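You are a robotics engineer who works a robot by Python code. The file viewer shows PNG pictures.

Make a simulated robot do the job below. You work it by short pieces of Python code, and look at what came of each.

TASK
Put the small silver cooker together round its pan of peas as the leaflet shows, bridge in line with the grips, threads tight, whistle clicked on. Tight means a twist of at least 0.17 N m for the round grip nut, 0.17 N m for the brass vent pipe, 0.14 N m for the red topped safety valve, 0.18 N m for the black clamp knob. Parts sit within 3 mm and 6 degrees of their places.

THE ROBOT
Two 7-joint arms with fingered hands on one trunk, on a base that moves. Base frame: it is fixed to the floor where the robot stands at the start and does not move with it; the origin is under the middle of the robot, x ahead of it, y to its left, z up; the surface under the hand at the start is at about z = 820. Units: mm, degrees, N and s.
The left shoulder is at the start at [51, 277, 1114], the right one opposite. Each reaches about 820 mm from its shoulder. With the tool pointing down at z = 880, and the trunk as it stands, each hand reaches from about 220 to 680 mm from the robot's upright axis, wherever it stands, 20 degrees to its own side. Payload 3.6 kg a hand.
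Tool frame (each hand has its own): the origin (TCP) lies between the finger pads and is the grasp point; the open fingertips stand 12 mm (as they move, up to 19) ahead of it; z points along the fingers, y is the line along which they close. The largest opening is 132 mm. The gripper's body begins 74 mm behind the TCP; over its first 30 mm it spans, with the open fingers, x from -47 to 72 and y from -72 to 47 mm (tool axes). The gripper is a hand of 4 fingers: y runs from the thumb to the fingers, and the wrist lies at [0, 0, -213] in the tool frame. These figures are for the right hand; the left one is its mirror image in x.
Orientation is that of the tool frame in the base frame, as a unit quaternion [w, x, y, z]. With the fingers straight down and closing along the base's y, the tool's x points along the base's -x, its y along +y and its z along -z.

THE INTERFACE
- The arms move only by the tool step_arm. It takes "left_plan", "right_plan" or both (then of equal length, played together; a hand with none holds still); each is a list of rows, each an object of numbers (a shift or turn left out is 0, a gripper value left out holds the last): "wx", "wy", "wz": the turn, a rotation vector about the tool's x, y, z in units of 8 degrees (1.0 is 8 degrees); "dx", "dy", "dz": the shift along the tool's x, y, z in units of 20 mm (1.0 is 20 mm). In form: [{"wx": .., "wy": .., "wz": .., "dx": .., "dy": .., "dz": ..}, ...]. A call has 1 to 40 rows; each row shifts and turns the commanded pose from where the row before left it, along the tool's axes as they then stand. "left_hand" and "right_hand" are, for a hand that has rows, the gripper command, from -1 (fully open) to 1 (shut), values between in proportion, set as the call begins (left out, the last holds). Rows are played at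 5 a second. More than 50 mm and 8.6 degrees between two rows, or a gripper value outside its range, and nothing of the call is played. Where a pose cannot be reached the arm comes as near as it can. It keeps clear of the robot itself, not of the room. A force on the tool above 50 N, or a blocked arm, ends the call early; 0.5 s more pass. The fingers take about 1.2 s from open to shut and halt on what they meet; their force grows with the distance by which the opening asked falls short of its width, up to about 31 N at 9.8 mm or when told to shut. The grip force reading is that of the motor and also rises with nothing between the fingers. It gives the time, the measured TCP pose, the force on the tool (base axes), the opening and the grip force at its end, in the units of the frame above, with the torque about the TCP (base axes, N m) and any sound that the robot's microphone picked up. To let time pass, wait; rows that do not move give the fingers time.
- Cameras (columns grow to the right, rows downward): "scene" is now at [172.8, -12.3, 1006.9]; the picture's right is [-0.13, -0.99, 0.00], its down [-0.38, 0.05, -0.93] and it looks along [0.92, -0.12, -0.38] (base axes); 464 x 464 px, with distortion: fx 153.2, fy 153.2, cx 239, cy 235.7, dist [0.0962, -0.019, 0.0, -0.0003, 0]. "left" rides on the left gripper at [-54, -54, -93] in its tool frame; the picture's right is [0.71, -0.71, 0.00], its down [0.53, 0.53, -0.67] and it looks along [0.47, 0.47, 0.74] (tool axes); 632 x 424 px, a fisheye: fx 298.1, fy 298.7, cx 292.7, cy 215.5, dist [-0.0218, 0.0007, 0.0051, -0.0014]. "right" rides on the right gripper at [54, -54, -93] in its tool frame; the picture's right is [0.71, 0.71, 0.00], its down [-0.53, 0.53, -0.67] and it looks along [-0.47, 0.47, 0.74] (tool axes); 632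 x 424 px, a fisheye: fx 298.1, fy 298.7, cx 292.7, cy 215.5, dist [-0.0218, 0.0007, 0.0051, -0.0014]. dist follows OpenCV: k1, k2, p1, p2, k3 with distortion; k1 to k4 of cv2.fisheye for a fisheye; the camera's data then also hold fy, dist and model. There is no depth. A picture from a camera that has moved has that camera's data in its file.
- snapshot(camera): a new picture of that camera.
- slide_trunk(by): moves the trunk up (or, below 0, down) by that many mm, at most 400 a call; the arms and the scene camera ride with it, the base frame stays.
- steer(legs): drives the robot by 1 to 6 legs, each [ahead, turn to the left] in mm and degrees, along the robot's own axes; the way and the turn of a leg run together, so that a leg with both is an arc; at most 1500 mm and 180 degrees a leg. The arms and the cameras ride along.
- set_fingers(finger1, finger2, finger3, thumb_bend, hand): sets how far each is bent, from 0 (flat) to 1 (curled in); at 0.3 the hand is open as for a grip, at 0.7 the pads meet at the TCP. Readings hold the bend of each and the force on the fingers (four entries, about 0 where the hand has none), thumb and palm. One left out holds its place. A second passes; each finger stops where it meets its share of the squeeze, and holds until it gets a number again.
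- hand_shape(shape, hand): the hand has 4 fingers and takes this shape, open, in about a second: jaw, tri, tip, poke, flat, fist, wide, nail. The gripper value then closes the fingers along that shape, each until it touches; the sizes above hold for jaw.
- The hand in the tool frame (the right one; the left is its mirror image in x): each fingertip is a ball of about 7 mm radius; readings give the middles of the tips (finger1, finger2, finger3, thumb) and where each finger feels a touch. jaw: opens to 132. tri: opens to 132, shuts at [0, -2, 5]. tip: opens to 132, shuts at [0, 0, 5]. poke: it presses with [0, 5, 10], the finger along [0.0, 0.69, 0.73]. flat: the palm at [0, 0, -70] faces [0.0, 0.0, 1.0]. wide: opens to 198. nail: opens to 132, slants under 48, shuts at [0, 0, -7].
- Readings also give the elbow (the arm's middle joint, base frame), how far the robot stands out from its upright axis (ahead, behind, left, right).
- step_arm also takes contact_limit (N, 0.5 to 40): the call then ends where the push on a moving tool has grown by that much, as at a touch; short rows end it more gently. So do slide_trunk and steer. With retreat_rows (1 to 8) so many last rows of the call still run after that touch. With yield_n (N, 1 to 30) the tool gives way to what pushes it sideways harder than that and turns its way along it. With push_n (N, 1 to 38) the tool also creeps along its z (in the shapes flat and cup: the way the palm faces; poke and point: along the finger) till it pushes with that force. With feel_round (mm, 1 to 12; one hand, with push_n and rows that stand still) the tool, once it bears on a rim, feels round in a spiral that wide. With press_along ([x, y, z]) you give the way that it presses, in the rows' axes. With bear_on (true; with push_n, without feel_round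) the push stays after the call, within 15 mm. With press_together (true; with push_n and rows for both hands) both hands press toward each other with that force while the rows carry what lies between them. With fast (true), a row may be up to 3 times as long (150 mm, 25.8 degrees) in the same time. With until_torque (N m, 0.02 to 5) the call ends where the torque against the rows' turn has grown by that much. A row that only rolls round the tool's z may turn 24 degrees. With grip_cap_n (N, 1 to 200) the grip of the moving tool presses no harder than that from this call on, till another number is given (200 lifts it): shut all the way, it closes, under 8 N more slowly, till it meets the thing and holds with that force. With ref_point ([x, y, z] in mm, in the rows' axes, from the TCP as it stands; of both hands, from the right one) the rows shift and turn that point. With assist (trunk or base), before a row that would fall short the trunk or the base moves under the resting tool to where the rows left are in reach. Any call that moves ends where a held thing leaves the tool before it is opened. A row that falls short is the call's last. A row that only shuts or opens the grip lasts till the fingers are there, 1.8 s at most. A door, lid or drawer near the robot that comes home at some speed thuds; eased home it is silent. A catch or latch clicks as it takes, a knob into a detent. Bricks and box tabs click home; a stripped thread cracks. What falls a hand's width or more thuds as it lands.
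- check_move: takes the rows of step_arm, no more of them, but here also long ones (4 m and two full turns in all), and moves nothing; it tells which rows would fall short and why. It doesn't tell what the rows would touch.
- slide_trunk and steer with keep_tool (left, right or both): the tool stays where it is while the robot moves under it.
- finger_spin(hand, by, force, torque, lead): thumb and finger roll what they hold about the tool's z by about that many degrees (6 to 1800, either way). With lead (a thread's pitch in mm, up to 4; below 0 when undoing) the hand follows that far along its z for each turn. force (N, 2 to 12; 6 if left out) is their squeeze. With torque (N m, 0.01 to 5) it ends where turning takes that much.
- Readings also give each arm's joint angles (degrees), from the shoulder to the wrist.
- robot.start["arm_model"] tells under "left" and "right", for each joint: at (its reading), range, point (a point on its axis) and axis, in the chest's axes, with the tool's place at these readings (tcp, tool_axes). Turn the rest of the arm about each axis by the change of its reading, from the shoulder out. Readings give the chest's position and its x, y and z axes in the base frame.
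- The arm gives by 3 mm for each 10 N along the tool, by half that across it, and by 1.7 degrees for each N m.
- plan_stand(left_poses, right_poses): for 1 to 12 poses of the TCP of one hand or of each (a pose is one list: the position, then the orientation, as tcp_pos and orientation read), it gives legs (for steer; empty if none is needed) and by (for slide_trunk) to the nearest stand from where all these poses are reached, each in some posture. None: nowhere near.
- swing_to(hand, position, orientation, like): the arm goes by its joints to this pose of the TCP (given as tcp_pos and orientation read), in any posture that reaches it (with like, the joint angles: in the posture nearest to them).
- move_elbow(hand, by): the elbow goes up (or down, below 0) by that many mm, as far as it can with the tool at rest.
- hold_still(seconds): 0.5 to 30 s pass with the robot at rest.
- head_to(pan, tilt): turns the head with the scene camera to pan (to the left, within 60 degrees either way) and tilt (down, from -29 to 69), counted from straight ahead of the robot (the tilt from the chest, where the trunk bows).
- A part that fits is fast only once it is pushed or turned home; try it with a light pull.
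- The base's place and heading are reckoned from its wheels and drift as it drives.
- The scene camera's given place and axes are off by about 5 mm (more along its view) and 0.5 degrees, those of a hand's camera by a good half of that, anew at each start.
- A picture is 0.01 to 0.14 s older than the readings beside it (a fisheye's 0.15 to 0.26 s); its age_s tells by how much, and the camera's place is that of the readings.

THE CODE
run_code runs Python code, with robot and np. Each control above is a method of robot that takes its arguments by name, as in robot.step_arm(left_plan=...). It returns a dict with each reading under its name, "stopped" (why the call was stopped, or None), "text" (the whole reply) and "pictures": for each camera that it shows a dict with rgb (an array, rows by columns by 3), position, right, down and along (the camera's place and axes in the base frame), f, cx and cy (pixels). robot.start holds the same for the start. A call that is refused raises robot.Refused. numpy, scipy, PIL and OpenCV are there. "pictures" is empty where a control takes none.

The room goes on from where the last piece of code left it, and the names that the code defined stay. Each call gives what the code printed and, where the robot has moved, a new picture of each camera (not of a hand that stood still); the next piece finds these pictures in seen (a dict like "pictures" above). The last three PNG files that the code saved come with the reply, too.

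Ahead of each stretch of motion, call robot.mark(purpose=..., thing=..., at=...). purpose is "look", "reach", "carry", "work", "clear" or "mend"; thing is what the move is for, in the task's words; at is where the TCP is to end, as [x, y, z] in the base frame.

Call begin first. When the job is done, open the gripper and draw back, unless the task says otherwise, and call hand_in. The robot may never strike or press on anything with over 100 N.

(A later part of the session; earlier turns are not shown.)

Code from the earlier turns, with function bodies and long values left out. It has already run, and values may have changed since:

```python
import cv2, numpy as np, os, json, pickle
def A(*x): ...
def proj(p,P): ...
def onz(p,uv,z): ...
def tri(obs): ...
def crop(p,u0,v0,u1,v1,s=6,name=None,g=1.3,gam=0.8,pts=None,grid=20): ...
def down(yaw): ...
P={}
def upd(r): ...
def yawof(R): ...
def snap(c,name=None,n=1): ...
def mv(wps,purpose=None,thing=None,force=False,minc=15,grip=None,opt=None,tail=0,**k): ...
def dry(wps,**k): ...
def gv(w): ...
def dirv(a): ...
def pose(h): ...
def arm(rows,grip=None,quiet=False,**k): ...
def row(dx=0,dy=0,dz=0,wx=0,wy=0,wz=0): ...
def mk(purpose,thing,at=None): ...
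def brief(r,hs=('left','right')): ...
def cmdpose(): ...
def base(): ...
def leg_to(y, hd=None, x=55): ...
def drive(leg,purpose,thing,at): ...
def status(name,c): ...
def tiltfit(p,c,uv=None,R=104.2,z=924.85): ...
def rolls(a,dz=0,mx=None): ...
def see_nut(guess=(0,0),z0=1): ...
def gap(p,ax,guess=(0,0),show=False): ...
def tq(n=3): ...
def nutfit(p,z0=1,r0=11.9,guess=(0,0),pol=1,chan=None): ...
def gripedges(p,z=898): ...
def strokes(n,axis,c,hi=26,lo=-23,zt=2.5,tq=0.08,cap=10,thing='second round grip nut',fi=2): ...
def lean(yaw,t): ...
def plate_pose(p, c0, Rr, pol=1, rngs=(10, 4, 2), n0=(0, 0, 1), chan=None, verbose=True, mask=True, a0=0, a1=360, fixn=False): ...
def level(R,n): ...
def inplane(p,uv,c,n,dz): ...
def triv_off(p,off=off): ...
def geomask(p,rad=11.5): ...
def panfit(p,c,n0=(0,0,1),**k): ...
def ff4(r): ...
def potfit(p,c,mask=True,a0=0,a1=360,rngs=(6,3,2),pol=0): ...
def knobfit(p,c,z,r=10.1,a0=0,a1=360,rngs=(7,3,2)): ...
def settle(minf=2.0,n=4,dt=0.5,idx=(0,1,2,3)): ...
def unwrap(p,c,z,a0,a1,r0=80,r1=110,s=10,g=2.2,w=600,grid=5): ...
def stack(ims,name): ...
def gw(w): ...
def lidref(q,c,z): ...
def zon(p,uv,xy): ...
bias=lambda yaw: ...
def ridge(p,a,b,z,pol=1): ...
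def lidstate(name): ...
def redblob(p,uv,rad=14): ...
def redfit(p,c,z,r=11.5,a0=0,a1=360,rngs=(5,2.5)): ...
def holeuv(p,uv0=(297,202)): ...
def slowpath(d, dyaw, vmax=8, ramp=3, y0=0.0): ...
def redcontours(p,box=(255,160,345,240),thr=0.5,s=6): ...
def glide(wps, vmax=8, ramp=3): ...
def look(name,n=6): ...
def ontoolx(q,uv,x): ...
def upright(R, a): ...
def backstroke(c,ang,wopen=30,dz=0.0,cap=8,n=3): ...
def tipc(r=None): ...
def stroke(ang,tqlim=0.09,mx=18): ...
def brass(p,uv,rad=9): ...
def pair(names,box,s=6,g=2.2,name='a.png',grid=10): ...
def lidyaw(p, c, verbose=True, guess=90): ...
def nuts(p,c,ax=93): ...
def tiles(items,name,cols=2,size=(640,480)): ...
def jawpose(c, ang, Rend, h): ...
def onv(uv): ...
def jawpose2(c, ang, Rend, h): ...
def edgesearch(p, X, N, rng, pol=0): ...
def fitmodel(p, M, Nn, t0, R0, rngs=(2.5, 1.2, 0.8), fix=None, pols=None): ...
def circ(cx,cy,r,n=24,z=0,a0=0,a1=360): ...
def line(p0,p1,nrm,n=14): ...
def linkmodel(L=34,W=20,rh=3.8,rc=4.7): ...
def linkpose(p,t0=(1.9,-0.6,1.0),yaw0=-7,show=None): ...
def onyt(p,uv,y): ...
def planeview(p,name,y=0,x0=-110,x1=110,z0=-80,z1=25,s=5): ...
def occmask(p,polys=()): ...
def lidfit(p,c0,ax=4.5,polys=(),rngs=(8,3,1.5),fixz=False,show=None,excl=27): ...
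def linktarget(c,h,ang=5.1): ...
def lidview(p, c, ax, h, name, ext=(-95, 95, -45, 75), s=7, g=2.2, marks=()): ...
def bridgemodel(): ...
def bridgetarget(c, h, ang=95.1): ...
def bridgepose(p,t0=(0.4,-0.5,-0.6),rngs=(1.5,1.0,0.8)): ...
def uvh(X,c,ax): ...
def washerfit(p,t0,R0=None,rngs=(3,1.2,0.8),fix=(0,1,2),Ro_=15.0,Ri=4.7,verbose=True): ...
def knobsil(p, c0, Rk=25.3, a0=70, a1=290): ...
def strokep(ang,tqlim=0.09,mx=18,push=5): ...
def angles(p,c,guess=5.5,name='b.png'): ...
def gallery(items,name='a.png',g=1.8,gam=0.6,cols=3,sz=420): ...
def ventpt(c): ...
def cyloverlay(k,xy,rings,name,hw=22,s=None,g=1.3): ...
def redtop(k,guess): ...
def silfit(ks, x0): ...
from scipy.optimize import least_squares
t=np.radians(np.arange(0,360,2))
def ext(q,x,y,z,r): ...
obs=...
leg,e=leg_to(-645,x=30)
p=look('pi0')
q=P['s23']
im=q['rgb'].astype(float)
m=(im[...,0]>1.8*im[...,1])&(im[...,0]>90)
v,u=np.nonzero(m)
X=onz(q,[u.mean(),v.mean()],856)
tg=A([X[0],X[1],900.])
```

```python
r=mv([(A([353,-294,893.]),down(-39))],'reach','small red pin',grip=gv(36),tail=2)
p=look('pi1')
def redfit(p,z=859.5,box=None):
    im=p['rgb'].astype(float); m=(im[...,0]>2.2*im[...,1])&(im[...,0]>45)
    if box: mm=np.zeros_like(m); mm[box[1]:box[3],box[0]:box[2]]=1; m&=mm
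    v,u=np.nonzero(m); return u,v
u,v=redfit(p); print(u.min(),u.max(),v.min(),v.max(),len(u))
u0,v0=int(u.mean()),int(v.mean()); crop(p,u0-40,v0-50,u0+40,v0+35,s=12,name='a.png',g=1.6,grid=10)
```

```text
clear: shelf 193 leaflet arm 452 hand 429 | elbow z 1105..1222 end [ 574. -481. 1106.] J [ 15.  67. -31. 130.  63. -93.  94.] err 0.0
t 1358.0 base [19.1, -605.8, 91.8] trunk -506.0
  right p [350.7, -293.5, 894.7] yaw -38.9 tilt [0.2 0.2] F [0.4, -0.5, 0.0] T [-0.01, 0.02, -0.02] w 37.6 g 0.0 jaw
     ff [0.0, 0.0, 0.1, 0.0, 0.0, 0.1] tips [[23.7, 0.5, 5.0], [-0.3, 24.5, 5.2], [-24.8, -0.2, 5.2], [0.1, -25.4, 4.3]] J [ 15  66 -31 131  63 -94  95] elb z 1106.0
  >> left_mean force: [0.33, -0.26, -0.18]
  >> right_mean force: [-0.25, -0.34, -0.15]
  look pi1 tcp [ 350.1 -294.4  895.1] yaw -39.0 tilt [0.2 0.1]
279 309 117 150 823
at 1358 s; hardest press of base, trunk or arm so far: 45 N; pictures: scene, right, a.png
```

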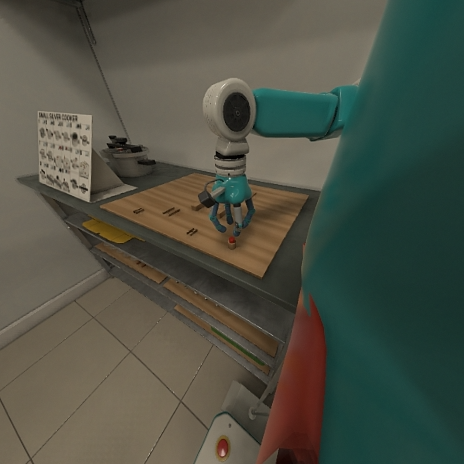

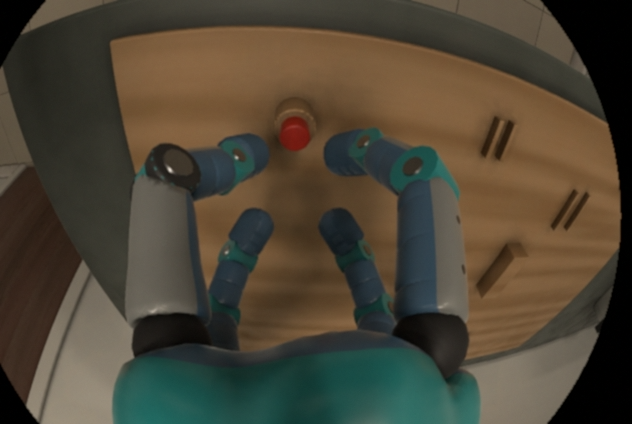

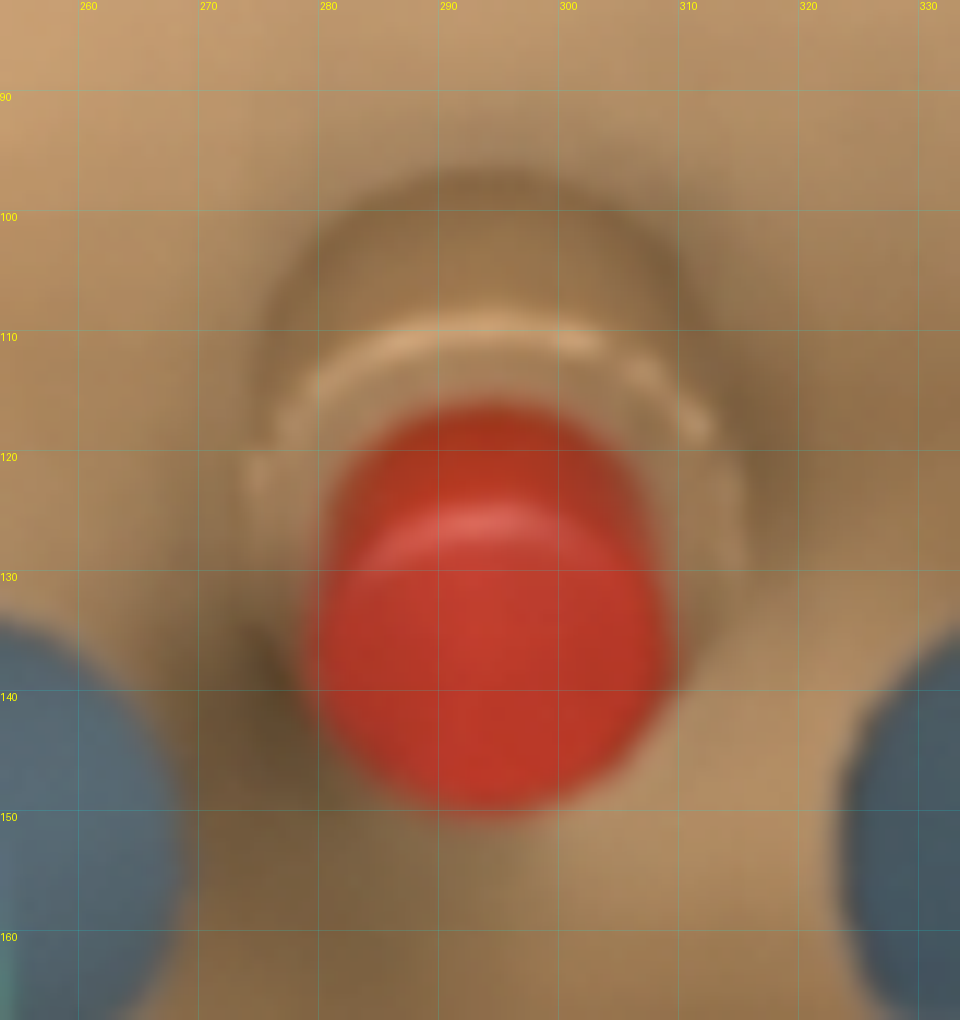

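```python
def pinfit(k,o,z0=829):
    def f(x):
        a=ext(P[k],x[0],x[1],x[2],x[3]); b=ext(P[k],x[0],x[1],x[4],x[3]); h=ext(P[k],x[0],x[1],x[4],x[5]); h0=ext(P[k],x[0],x[1],z0,x[5])
        return A([a[0]-o[0],a[1]-o[1],a[2]-o[2],a[3]-o[3],b[2]-o[4],h[2]-o[5],h[0]-o[6],h[1]-o[7],h0[2]-o[8]])
    s=least_squares(f,[345,-295,860,7,849,11]); print(k,s.x.round(2),s.fun.round(1)); return s.x
x1=pinfit('pi1',(278.8,309.3,124.3,151.2,115.6,108.2,273.6,315.8,96.3))
cyloverlay('pi1',x1[:2],[(x1[3],x1[2]),(x1[3],x1[4]),(x1[5],x1[4]),(x1[5],829)],'a.png',hw=26,g=1.6)
```

```text
pi1 [ 338.64 -296.36  859.86    7.37  848.35   11.04] [ 0.5  0.3  0.1 -0.1 -0.4  0.4 -0.6 -0.3 -0. ]
at 1358 s; hardest press of base, trunk or arm so far: 45 N; pictures: a.png
```

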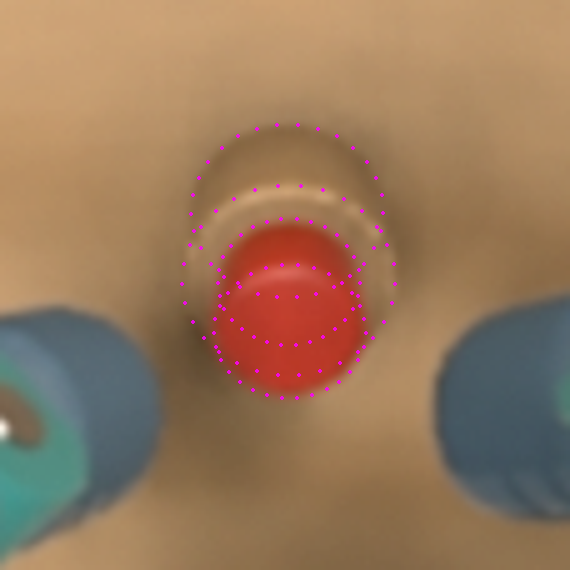

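```python
tg=A([x1[0],x1[1],0])+bias(-39); tg[2]=863.0
mk('reach','small red pin',tg)
rows=glide([(tg+A([0,0,16]),down(-39)),(tg,down(-39))],vmax=7)+[row(),row()]
r=arm(rows,grip=gv(30),contact_limit=4)
p=look('pi2')
u,v=redfit(p); print(u.min(),u.max(),v.min(),v.max(),len(u))
u0,v0=int(u.mean()),int(v.mean()); crop(p,u0-50,v0-55,u0+50,v0+45,s=11,name='a.png',g=1.6,grid=10)
```

```text
t 1360.4 base [19.1, -605.8, 91.8] trunk -506.0
  right p [343.2, -296.7, 859.7] yaw -39.0 tilt [-0.1 -0.3] F [0.0, 0.1, 0.2] T [0.02, -0.01, -0.02] w 30.7 g 0.0 jaw
     ff [0.0, 0.0, 0.0, 0.0, 0.0, 0.0] tips [[22.2, -0.4, 5.1], [-0.2, 21.0, 4.8], [-20.4, 0.4, 4.5], [-0.5, -20.8, 5.5]] J [ 14  63 -35 128  58 -91  94] elb z 1084.2
  >> left_mean force: [-0.07, 0.02, 0.19]
  >> right_mean force: [-0.32, 0.12, -0.12]
  look pi2 tcp [ 342.3 -297.1  860.2] yaw -39.0 tilt [-0.2 -0.3]
283 320 167 208 1218
at 1360 s; hardest press of base, trunk or arm so far: 45 N; pictures: scene, right, a.png
```

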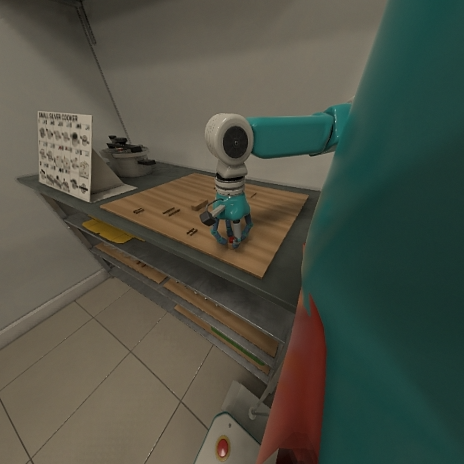

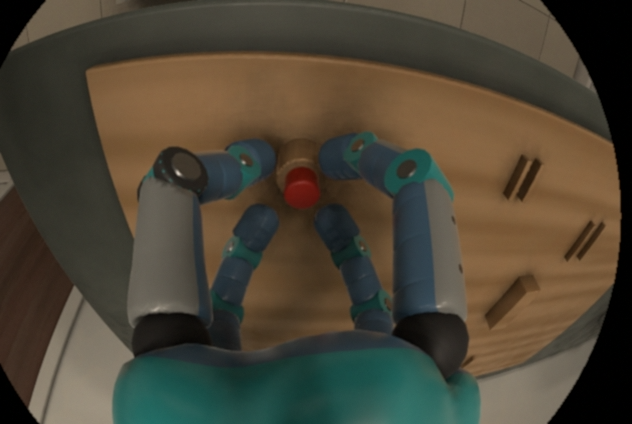

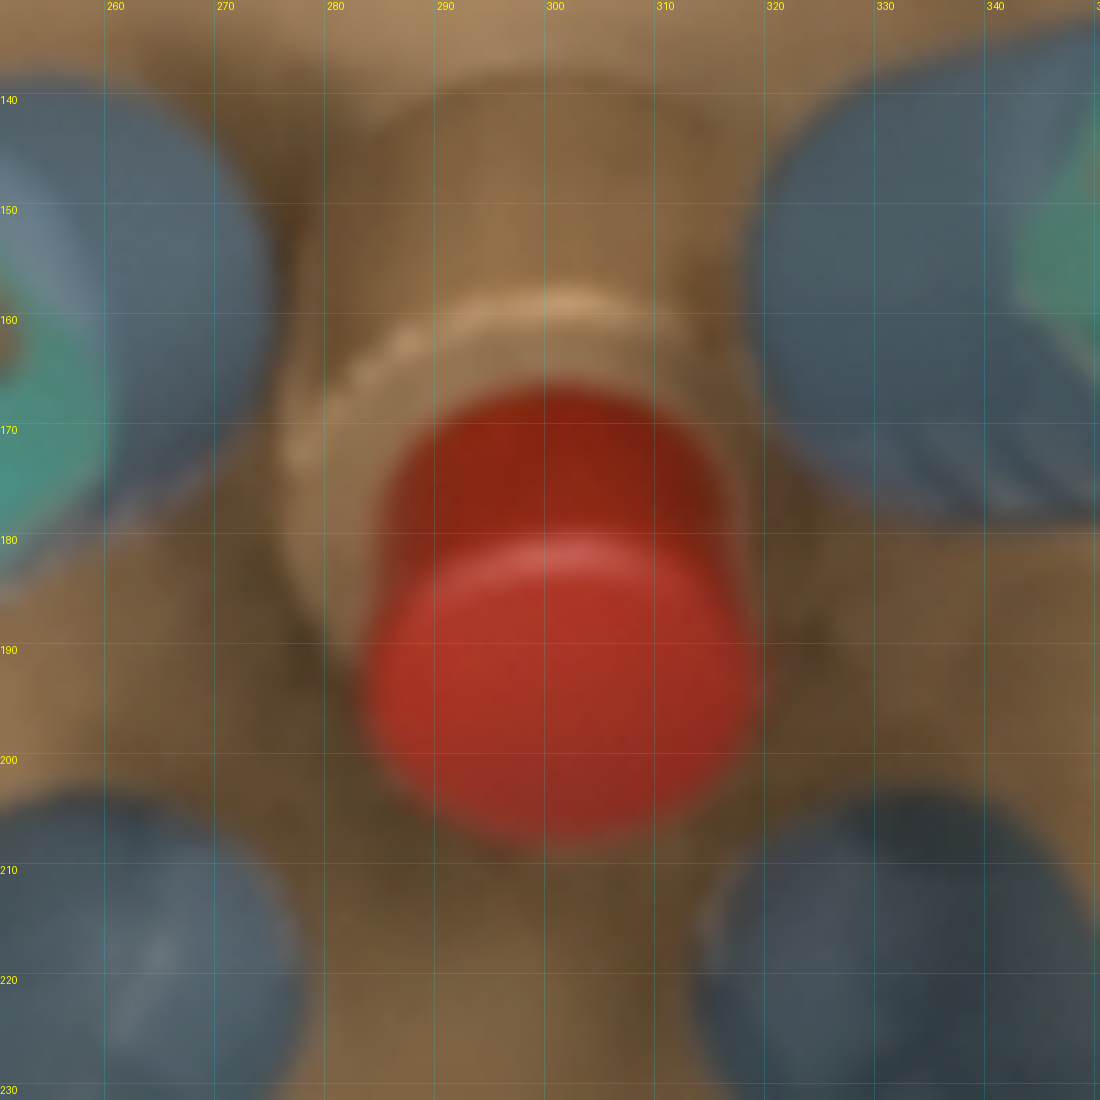

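```python
x2=pinfit('pi2',(283.0,319.8,179.8,208.8,166.0,157.3,275.3,325.8,137.0))
q=P['pi2']; print('pin top in tool',q['tR'].T@(A([x2[0],x2[1],x2[2]])-q['tp']), q['tp'])
# with known sizes
def pinfit2(k,o,r=7.35,H=11.4,rh=11.0,Hh=19.4):
    def f(x):
        a=ext(P[k],x[0],x[1],x[2],r); b=ext(P[k],x[0],x[1],x[2]-H,r); h=ext(P[k],x[0],x[1],x[2]-H,rh); h0=ext(P[k],x[0],x[1],x[2]-H-Hh,rh)
        return A([a[0]-o[0],a[1]-o[1],a[2]-o[2],a[3]-o[3],b[2]-o[4],h[2]-o[5],h[0]-o[6],h0[2]-o[8]])
    s=least_squares(f,[345,-295,860]); print(k,s.x.round(2),s.fun.round(1)); return s.x
pinfit2('pi2',(283.0,319.8,179.8,208.8,166.0,157.3,275.3,325.8,137.0))
X,e=tri([(P['pi1'],A([294.0,137.9])),(P['pi2'],A([301.4,194.6]))]); print(X,e)
```

```text
pi2 [ 338.83 -295.68  859.27    7.43  848.52   11.14] [ 0.1 -0.4  0.1 -0.  -0.6  0.5 -0.1  0.4  0. ]
pin top in tool [ 3.55 -1.09  0.98] [ 342.27 -297.07  860.24]
pi2 [ 338.7  -295.69  859.67] [ 0.2 -0.5  0.5  0.2 -1.   0.3  0.3 -0.1]
[ 338.75 -296.1   859.33] [0.96, 1.15]
at 1360 s; hardest press of base, trunk or arm so far: 45 N; pictures: none, as the robot has not moved
```

```python
tg=A([338.8,-295.8,0])+bias(-39); tg[2]=862.9
mk('reach','small red pin',tg)
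p0,R0=pose('right'); d=R0.T@(tg-P['pi2']['tp'])
r=arm([row(*(d/2)),row(*(d/2)),row(),row()],grip=gv(25))
p=look('pi3'); print(p['tp']-tg, 'tipc',tipc())
u,v=redfit(p); print(u.min(),u.max(),v.min(),v.max(),len(u))
u0,v0=int(u.mean()),int(v.mean()); crop(p,u0-50,v0-55,u0+50,v0+45,s=11,name='a.png',g=1.6,grid=10)
```

```text
t 1361.7 base [19.1, -605.8, 91.8] trunk -506.0
  right p [340.9, -295.7, 863.5] yaw -38.9 tilt [-0.2 -0.3] F [0.3, -0.5, -0.4] T [-0.02, 0.05, -0.01] w 25.2 g 0.1 jaw
     ff [0.0, 0.1, 0.0, 0.1, 0.0, 0.1] tips [[18.8, -0.4, 5.6], [-0.3, 19.2, 5.6], [-19.3, -0.2, 5.2], [0.0, -19.5, 5.1]] J [ 14  63 -35 128  58 -92  94] elb z 1083.9
  >> left_mean force: [-0.25, -0.09, -0.3]
  >> right_mean force: [-0.26, 0.15, 0.06]
  look pi3 tcp [ 340.6 -295.9  863.1] yaw -39.0 tilt [-0.2 -0.3]
[ 0.54 -0.24  0.15] tipc [-0.25 -0.15  5.  ]
277 313 168 208 1158
at 1362 s; hardest press of base, trunk or arm so far: 45 N; pictures: scene, right, a.png
```

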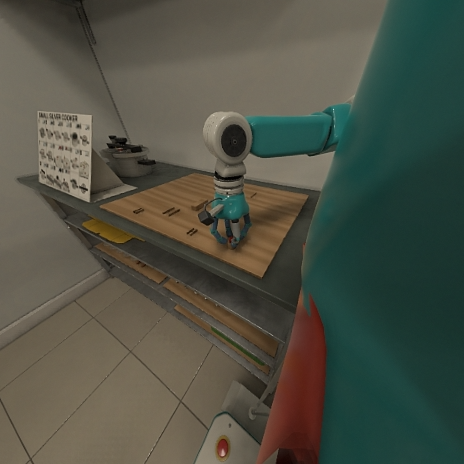

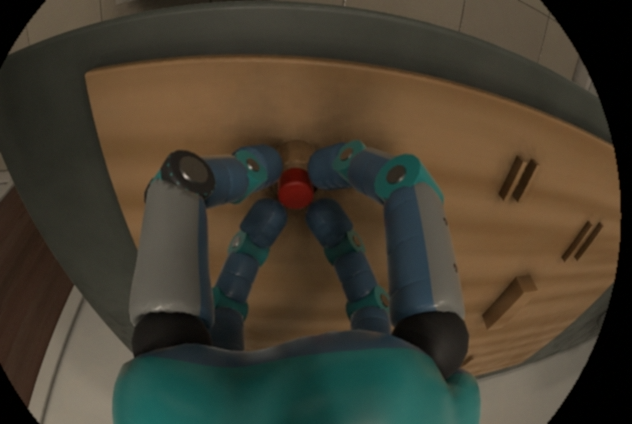

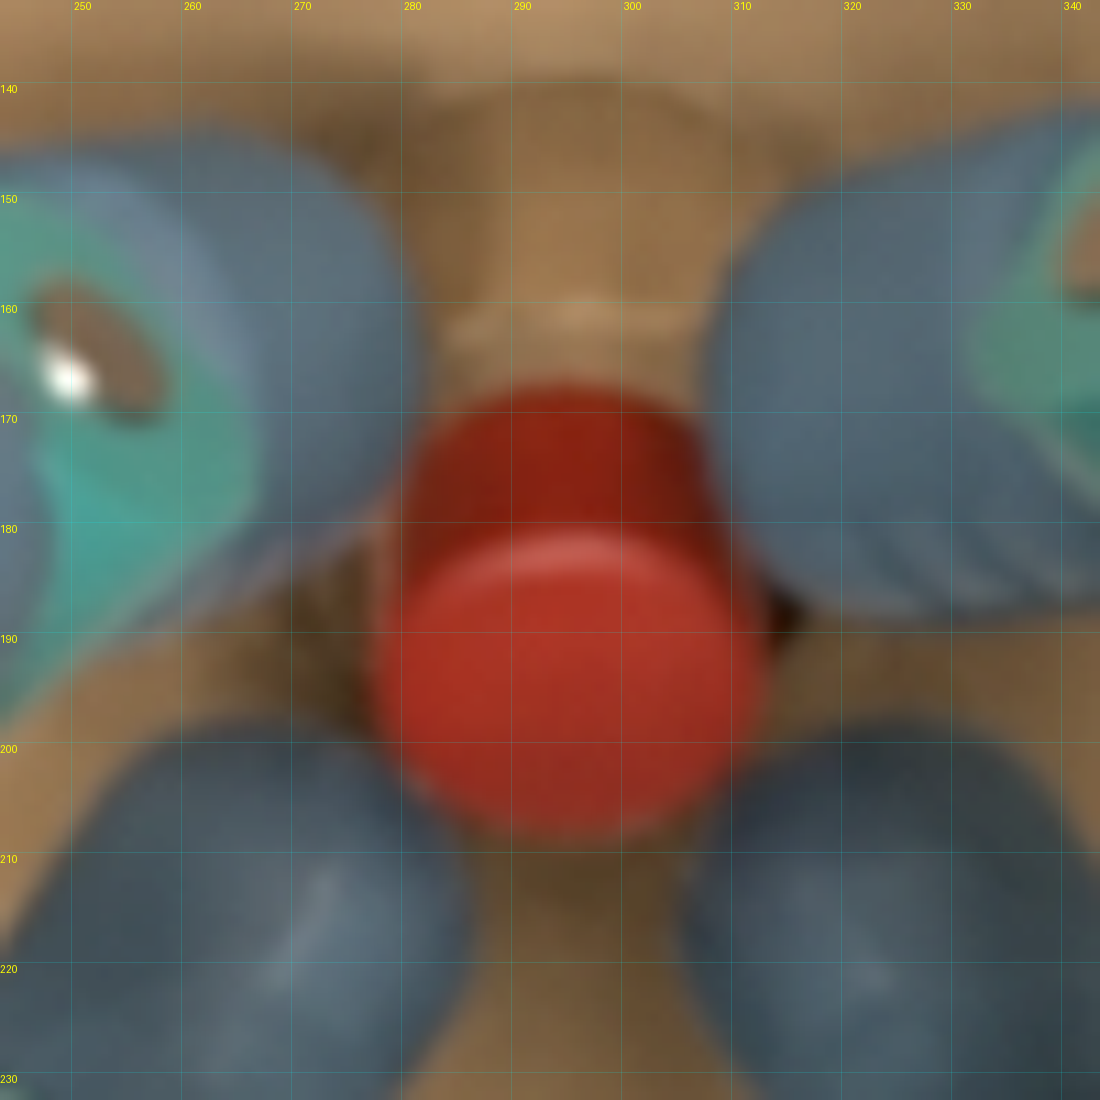

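```python
mk('reach','small red pin')
r=arm([row()]*6,grip=1.0,grip_cap_n=6)
r=settle(minf=1.0,n=3)
p=look('pi4')
print({k:v for k,v in r.items() if 'touch' in k})
crop(p,235,130,355,250,s=9,name='a.png',g=1.6,grid=10)
```

```text
t 1363.4 base [19.1, -605.8, 91.8] trunk -506.0
  right p [340.8, -295.7, 863.6] yaw -38.9 tilt [-0.2 -0.3] F [-0.7, 0.7, 1.2] T [0.0, -0.03, 0.02] w 10.8 g 5.7 jaw
     ff [5.4, 5.0, 5.3, 0.0, 4.9, 0.0] tips [[11.9, 0.2, 6.5], [-0.2, 11.6, 5.2], [-12.4, -0.2, 4.9], [-0.5, -12.4, 4.9]] J [ 14  63 -35 128  58 -92  94] elb z 1083.9
  >> left_mean force: [0.01, -0.12, -0.05]
  >> right_mean force: [-0.22, 0.15, 0.37]
  >> right_touch: [[9.2, -0.1, 8.3], [-0.2, 7.0, 5.3], [-7.5, 0.3, 7.4], [0.1, -7.1, 5.2]]
  t 1363.9 ff [5.4 5.  5.1 5. ] w 10.8 g 6.0 F [-0.69, 1.07, 0.74] tips [[11.9, 0.2, 6.5], [-0.2, 11.6, 5.2], [-12.4, -0.2, 4.9], [-0.5, -12.4, 4.9]]
  look pi4 tcp [ 340.6 -295.9  863.2] yaw -39.0 tilt [-0.2 -0.3]
{'right_touch': [[8.8, -0.2, 7.8], [-0.1, 7.3, 6.1], [-7.9, 0.1, 7.1], [-0.1, -7.6, 4.8]]}
at 1364 s; hardest press of base, trunk or arm so far: 45 N; pictures: scene, right, a.png
```

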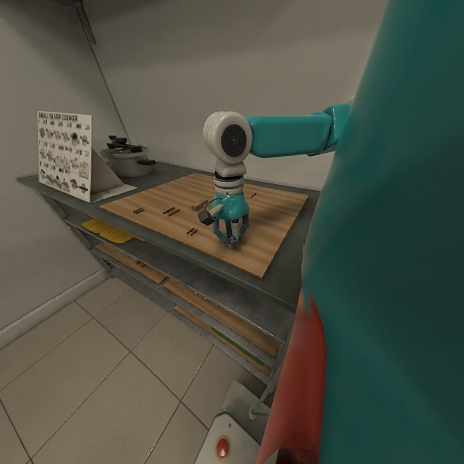

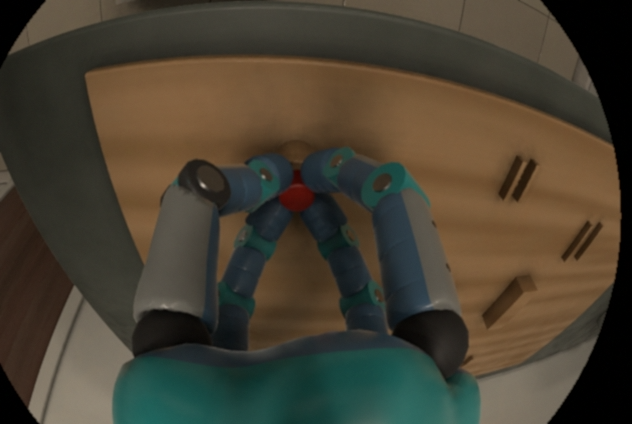

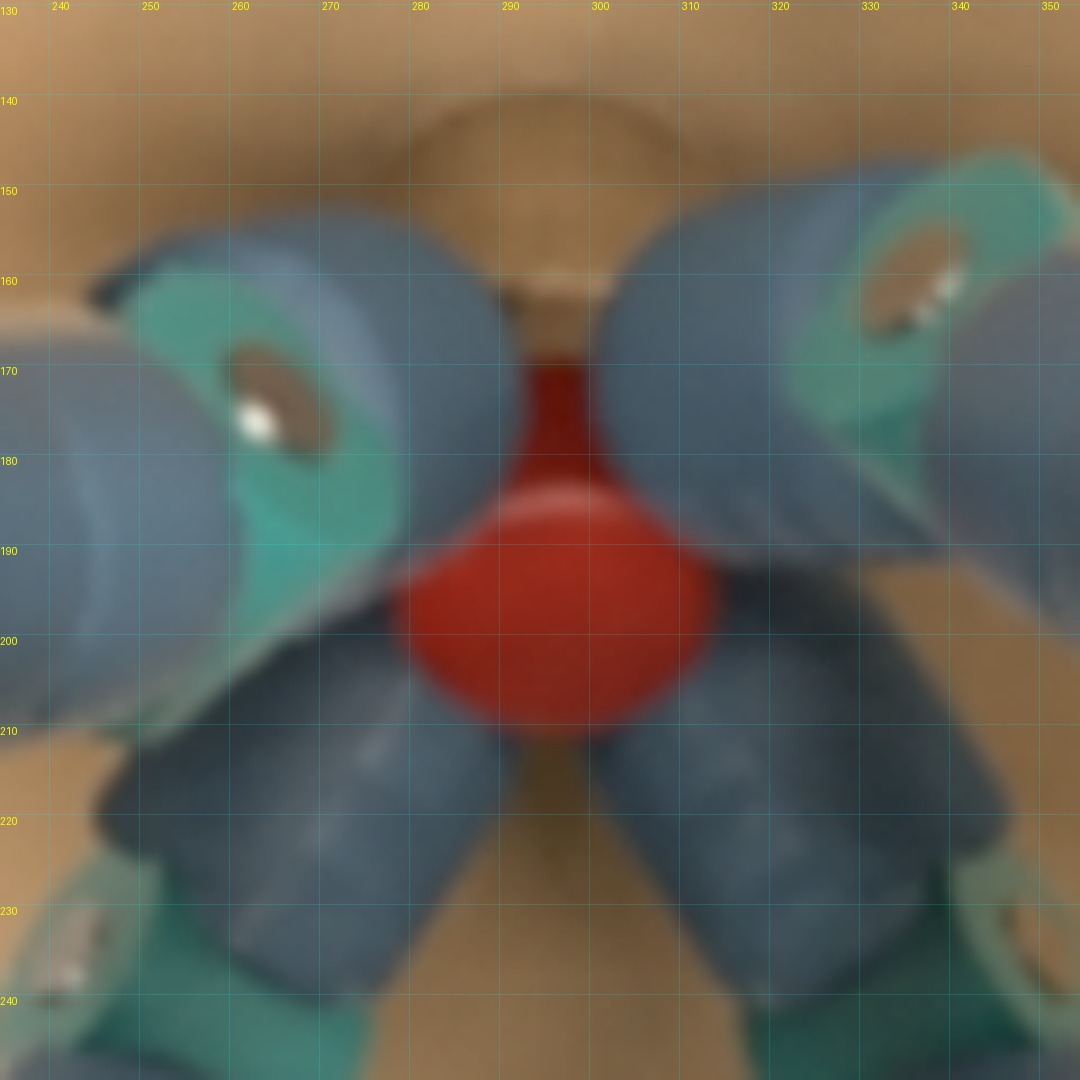

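```python
p0,R0=pose('right')
mk('carry','small red pin',p0+A([0,0,36]))
r=arm([row(dz=-1.5),row(dz=-2.5),row(dz=-3.5),row(dz=-4.5),row(dz=-5),row(dz=-5),row(dz=-5),row(dz=-5),row(dz=-4),row(),row()],contact_limit=3.5)
p=look('pi5')
print({k:v for k,v in r.items() if 'touch' in k})
crop(p,235,90,355,250,s=7,name='a.png',g=1.6,grid=10)
s_=snap('scene','s24',4)
uv=proj(P['s24'],p['tp']).astype(int); crop(P['s24'],uv[0]-25,uv[1]-20,uv[0]+25,uv[1]+35,s=18,name='b.png',grid=1000)
```

```text
t 1366.3 base [19.1, -605.8, 91.7] trunk -506.0
  right p [339.6, -293.9, 900.6] yaw -38.9 tilt [-0.2 -0.3] F [0.0, 0.8, 0.1] T [0.0, -0.03, -0.03] w 10.8 g 6.4 jaw
     ff [5.2, 5.0, 5.3, 0.0, 5.1, 0.0] tips [[11.8, -0.3, 5.7], [-0.2, 11.6, 5.2], [-12.4, -0.2, 4.9], [-0.5, -12.4, 4.9]] J [ 17  65 -31 132  64 -95  96] elb z 1100.6
  >> left_mean force: [0.12, -0.4, 0.46]
  >> right_mean force: [-0.06, -0.24, 0.11]
  >> right_touch: [[7.5, 0.0, 5.2], [0.0, 6.8, 4.4], [-7.1, 0.5, 5.4], [-0.5, -7.6, 4.3]]
  look pi5 tcp [ 339.8 -295.1  900.8] yaw -39.0 tilt [-0.2 -0.3]
{'right_touch': [[7.5, 0.0, 5.2], [0.0, 6.8, 4.4], [-7.1, 0.5, 5.4], [-0.5, -7.6, 4.3]]}
at 1366 s; hardest press of base, trunk or arm so far: 45 N; pictures: scene, right, a.png, b.png
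```

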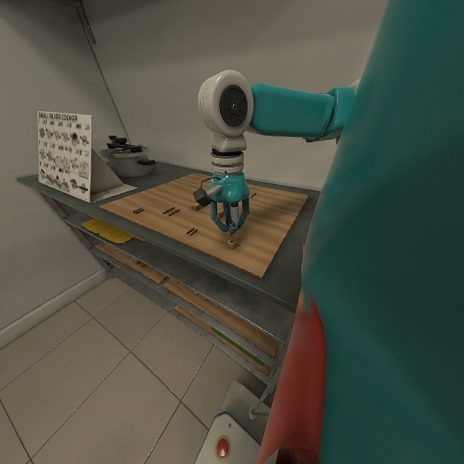

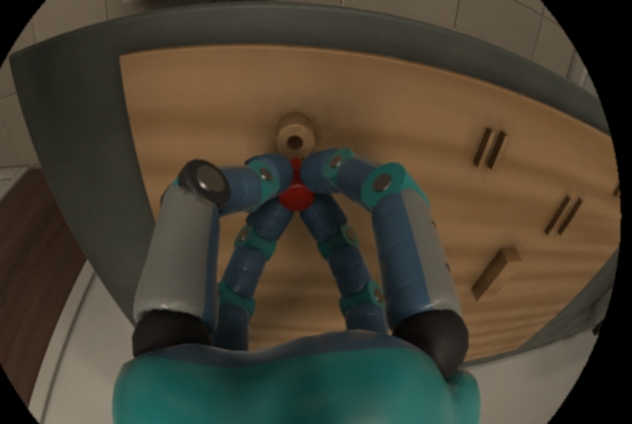

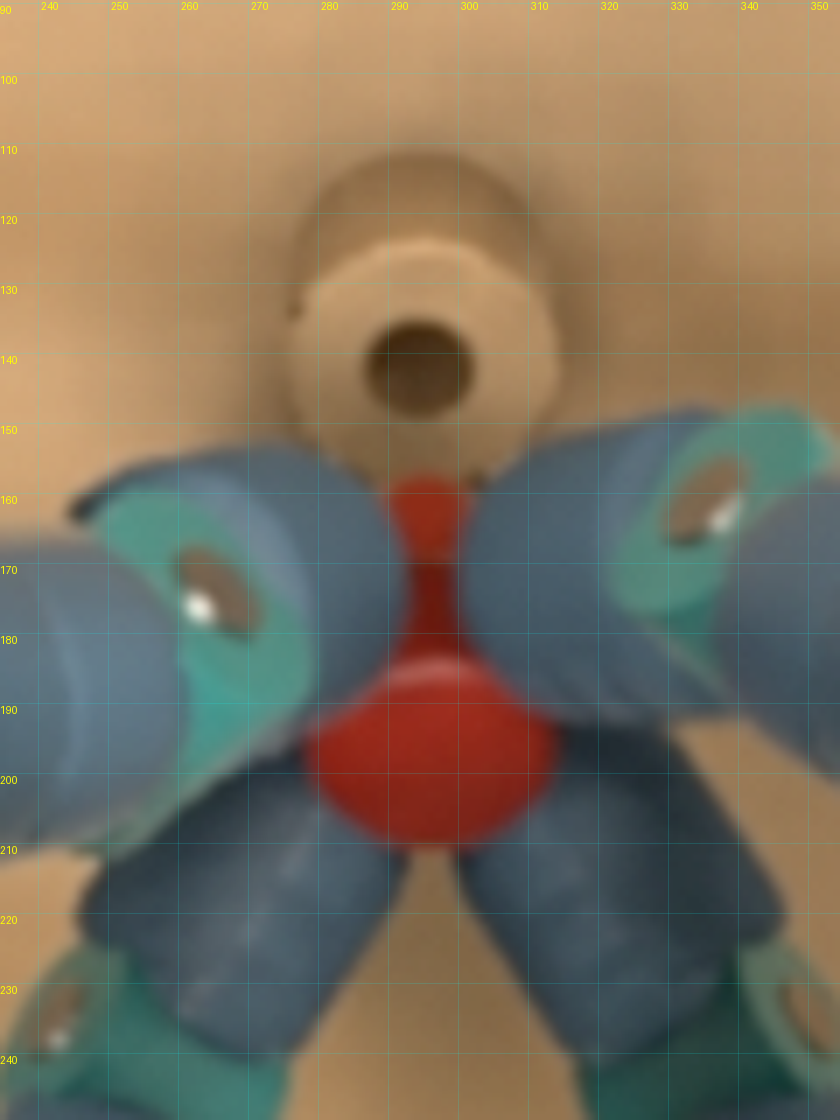

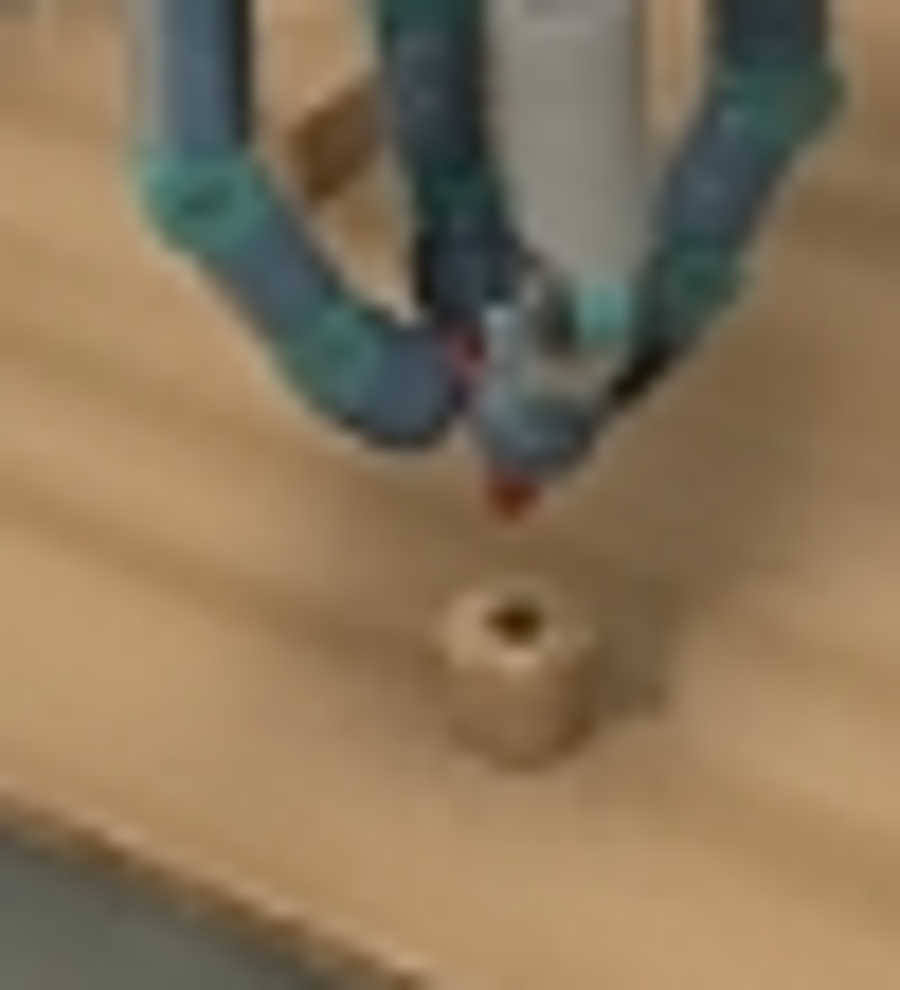

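```python
q=P['pi5']
def text_(q,x,y,z,r):
    X=q['tp']+(q['tR']@np.c_[x+r*np.cos(t),y+r*np.sin(t),0*t+z].T).T; uv=proj(q,X); return A([uv[:,0].min(),uv[:,0].max(),uv[:,1].min(),uv[:,1].max()])
s=least_squares(lambda x:text_(q,x[0],x[1],x[2],7.35)-A([277.8,314.3,183.0,211.0]),[1,-1,4]); print('head top',s.x.round(2),s.fun.round(2))
s2=least_squares(lambda x:text_(q,x[0],x[1],3.5,7.35)-A([277.8,314.3,183.0,211.0]),[1,-1]); print('head top z3.5',s2.x.round(2),s2.fun.round(2))
for rr in (3.0,3.5,4.0):
  for z in (26,28,30,32,34): print(rr,z,text_(q,s2.x[0],s2.x[1],z,rr).round(1))
print('head bottom',text_(q,s2.x[0],s2.x[1],14.7,7.35).round(1))
dry([(A([400,-280,975.]),down(-39)),(A([600,-215,1045.]),down(-39))])
```

```text
head top [ 1.64 -2.19 -0.05] [ 0.17 -0.17 -0.21  0.23]
head top z3.5 [-0.27 -0.2 ] [ 0.82 -0.82  0.23 -0.35]
3.0 26 [289.3 301.8 163.2 173.6]
3.0 28 [289.3 301.6 161.  171.4]
3.0 30 [289.4 301.5 158.9 169.2]
3.0 32 [289.4 301.4 156.8 167.1]
3.0 34 [289.4 301.3 154.8 165. ]
3.5 26 [288.3 302.8 162.3 174.5]
3.5 28 [288.3 302.7 160.1 172.2]
3.5 30 [288.3 302.6 158.  170. ]
3.5 32 [288.4 302.4 156.  167.9]
3.5 34 [288.4 302.3 153.9 165.8]
4.0 26 [287.2 303.8 161.4 175.3]
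4.0 28 [287.3 303.7 159.3 173.1]
4.0 30 [287.3 303.6 157.1 170.9]
4.0 32 [287.4 303.4 155.1 168.7]
4.0 34 [287.4 303.3 153.1 166.6]
head bottom [279.5 312.1 168.3 194.9]
clear: shelf 170 leaflet arm 461 hand 427 | elbow z 1113..1231 end [ 607. -503. 1231.] J [ 16.  89.  -9.  90.  90. -95.  46.] err 0.0
every row is in reach
at 1366 s; hardest press of base, trunk or arm so far: 45 N; pictures: scene
```

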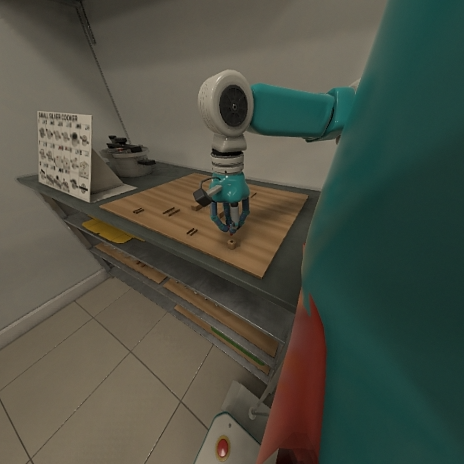

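```python
mk('carry','small red pin',[585,-235,1042])
rows=glide([(A([390,-285,965.]),down(-37)),(A([585,-235,1042.]),down(-36))],vmax=16,ramp=4); print(len(rows))
r=arm(rows)
print(r['right_touch'],r['stopped'])
if r['stopped'] is None and ff4(r).min()>2:
    leg,e=leg_to(150,x=20); print(leg,e)
    mk('carry','small red pin',[598,495,1042])
    r=upd(robot.steer(legs=[leg],contact_limit=15)); brief(r,'right')
    r=upd(robot.hold_still(seconds=0.5)); print(base(),r['right_touch'])
    p=look('pi6'); crop(p,0,0,632,424,s=2,name='a.png',g=1.8,grid=1000)
```

```text
23
t 1371.2 base [19.1, -605.8, 91.7] trunk -506.0
  right p [585.3, -233.8, 1041.8] yaw -36.4 tilt [0.4 0.1] F [0.0, -0.1, -0.1] T [-0.02, -0.02, 0.0] w 10.8 g 6.0 jaw
     ff [5.2, 5.1, 5.3, 0.0, 4.9, 0.0] tips [[11.8, -0.3, 5.7], [-0.2, 11.6, 5.2], [-12.4, -0.2, 4.9], [-0.5, -12.4, 4.9]] J [  6  92  -2  98  92 -92  47] elb z 1246.7
  >> right_touch: [[7.5, -0.2, 5.2], [-0.4, 6.7, 5.2], [-6.6, -0.1, 5.3], [-0.3, -6.9, 5.6]]
[[7.5, -0.2, 5.2], [-0.4, 6.7, 5.2], [-6.6, -0.1, 5.3], [-0.3, -6.9, 5.6]] None
[755.8, -2.9000000000000057] [ 15.8  149.99  88.8 ]
t 1387.8 base [19.6, 160.6, 87.7] trunk -506.0
  right p [609.7, 492.6, 1041.9] yaw -40.1 tilt [0.3 0.1] F [0.8, 0.2, 1.1] T [-0.01, 0.01, 0.02] w 10.9 g 6.4 jaw
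     ff [5.9, 5.2, 5.5, 0.0, 5.1, 0.1] tips [[11.8, -0.3, 5.7], [-0.2, 11.6, 5.2], [-12.4, -0.2, 4.9], [-0.5, -12.4, 4.9]] J [  6  92  -2  98  92 -92  47] elb z 1244.1
  >> right_touch: [[7.3, 0.7, 4.9], [0.2, 6.7, 3.4], [-6.7, -0.2, 4.7], [-0.4, -7.0, 5.5]]
[ 19.6 160.6  87.7] [[6.8, -0.5, 4.9], [-0.2, 7.4, 5.2], [-6.7, -0.2, 4.3], [-1.1, -7.1, 5.1]]
  look pi6 tcp [ 609.9  492.1 1041.8] yaw -40.2 tilt [0.3 0.2]
at 1388 s; hardest press of base, trunk or arm so far: 45 N; pictures: scene, right, left, a.png
```

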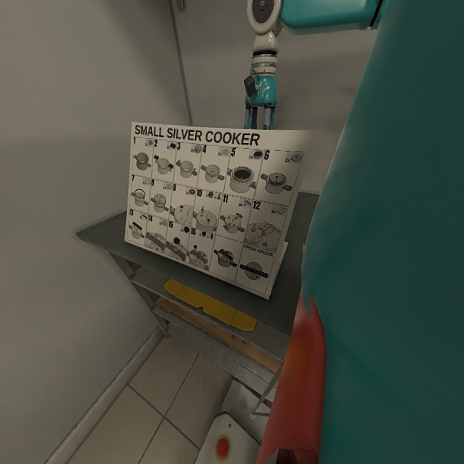

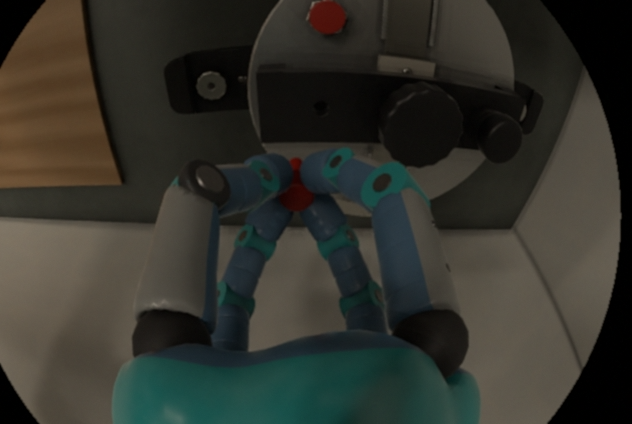

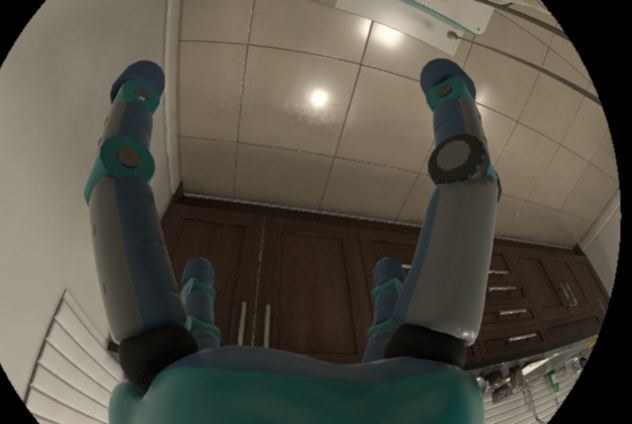

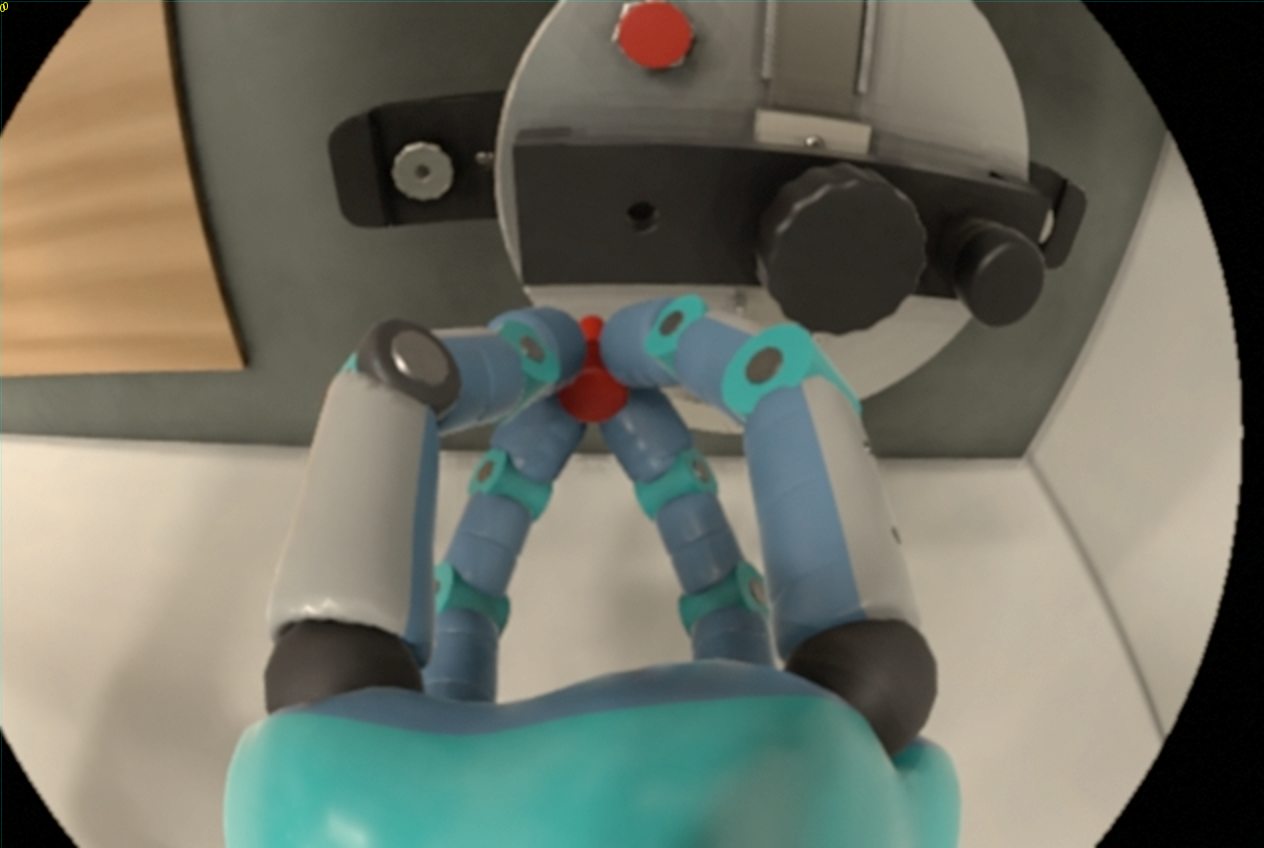

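```python
p=P['pi6']
h0=onz(p,[320.5,108],959); print(h0)
c0=h0+60*dirv(95.8); c0[2]=935
HP=[[(120,424),(150,250),(165,180),(200,155),(245,158),(265,148),(325,148),(345,143),(375,160),(400,158),(425,190),(475,330),(475,424)]]
c1=lidfit(p,c0,ax=5.8,polys=HP,rngs=(5,2,1.2),show='b.png')
lidview(p,c1,5.8,24,'a.png',ext=(-40,40,-110,-20),s=12,g=3.0,marks=[(0,-60,5.15)])
```

```text
[599.62 507.49 959.  ]
  lid [593.11 566.1  935.24] n 74 med 0.10 | in tool [ 60.81  45.01 106.68]
at 1388 s; hardest press of base, trunk or arm so far: 45 N; pictures: b.png, a.png
```

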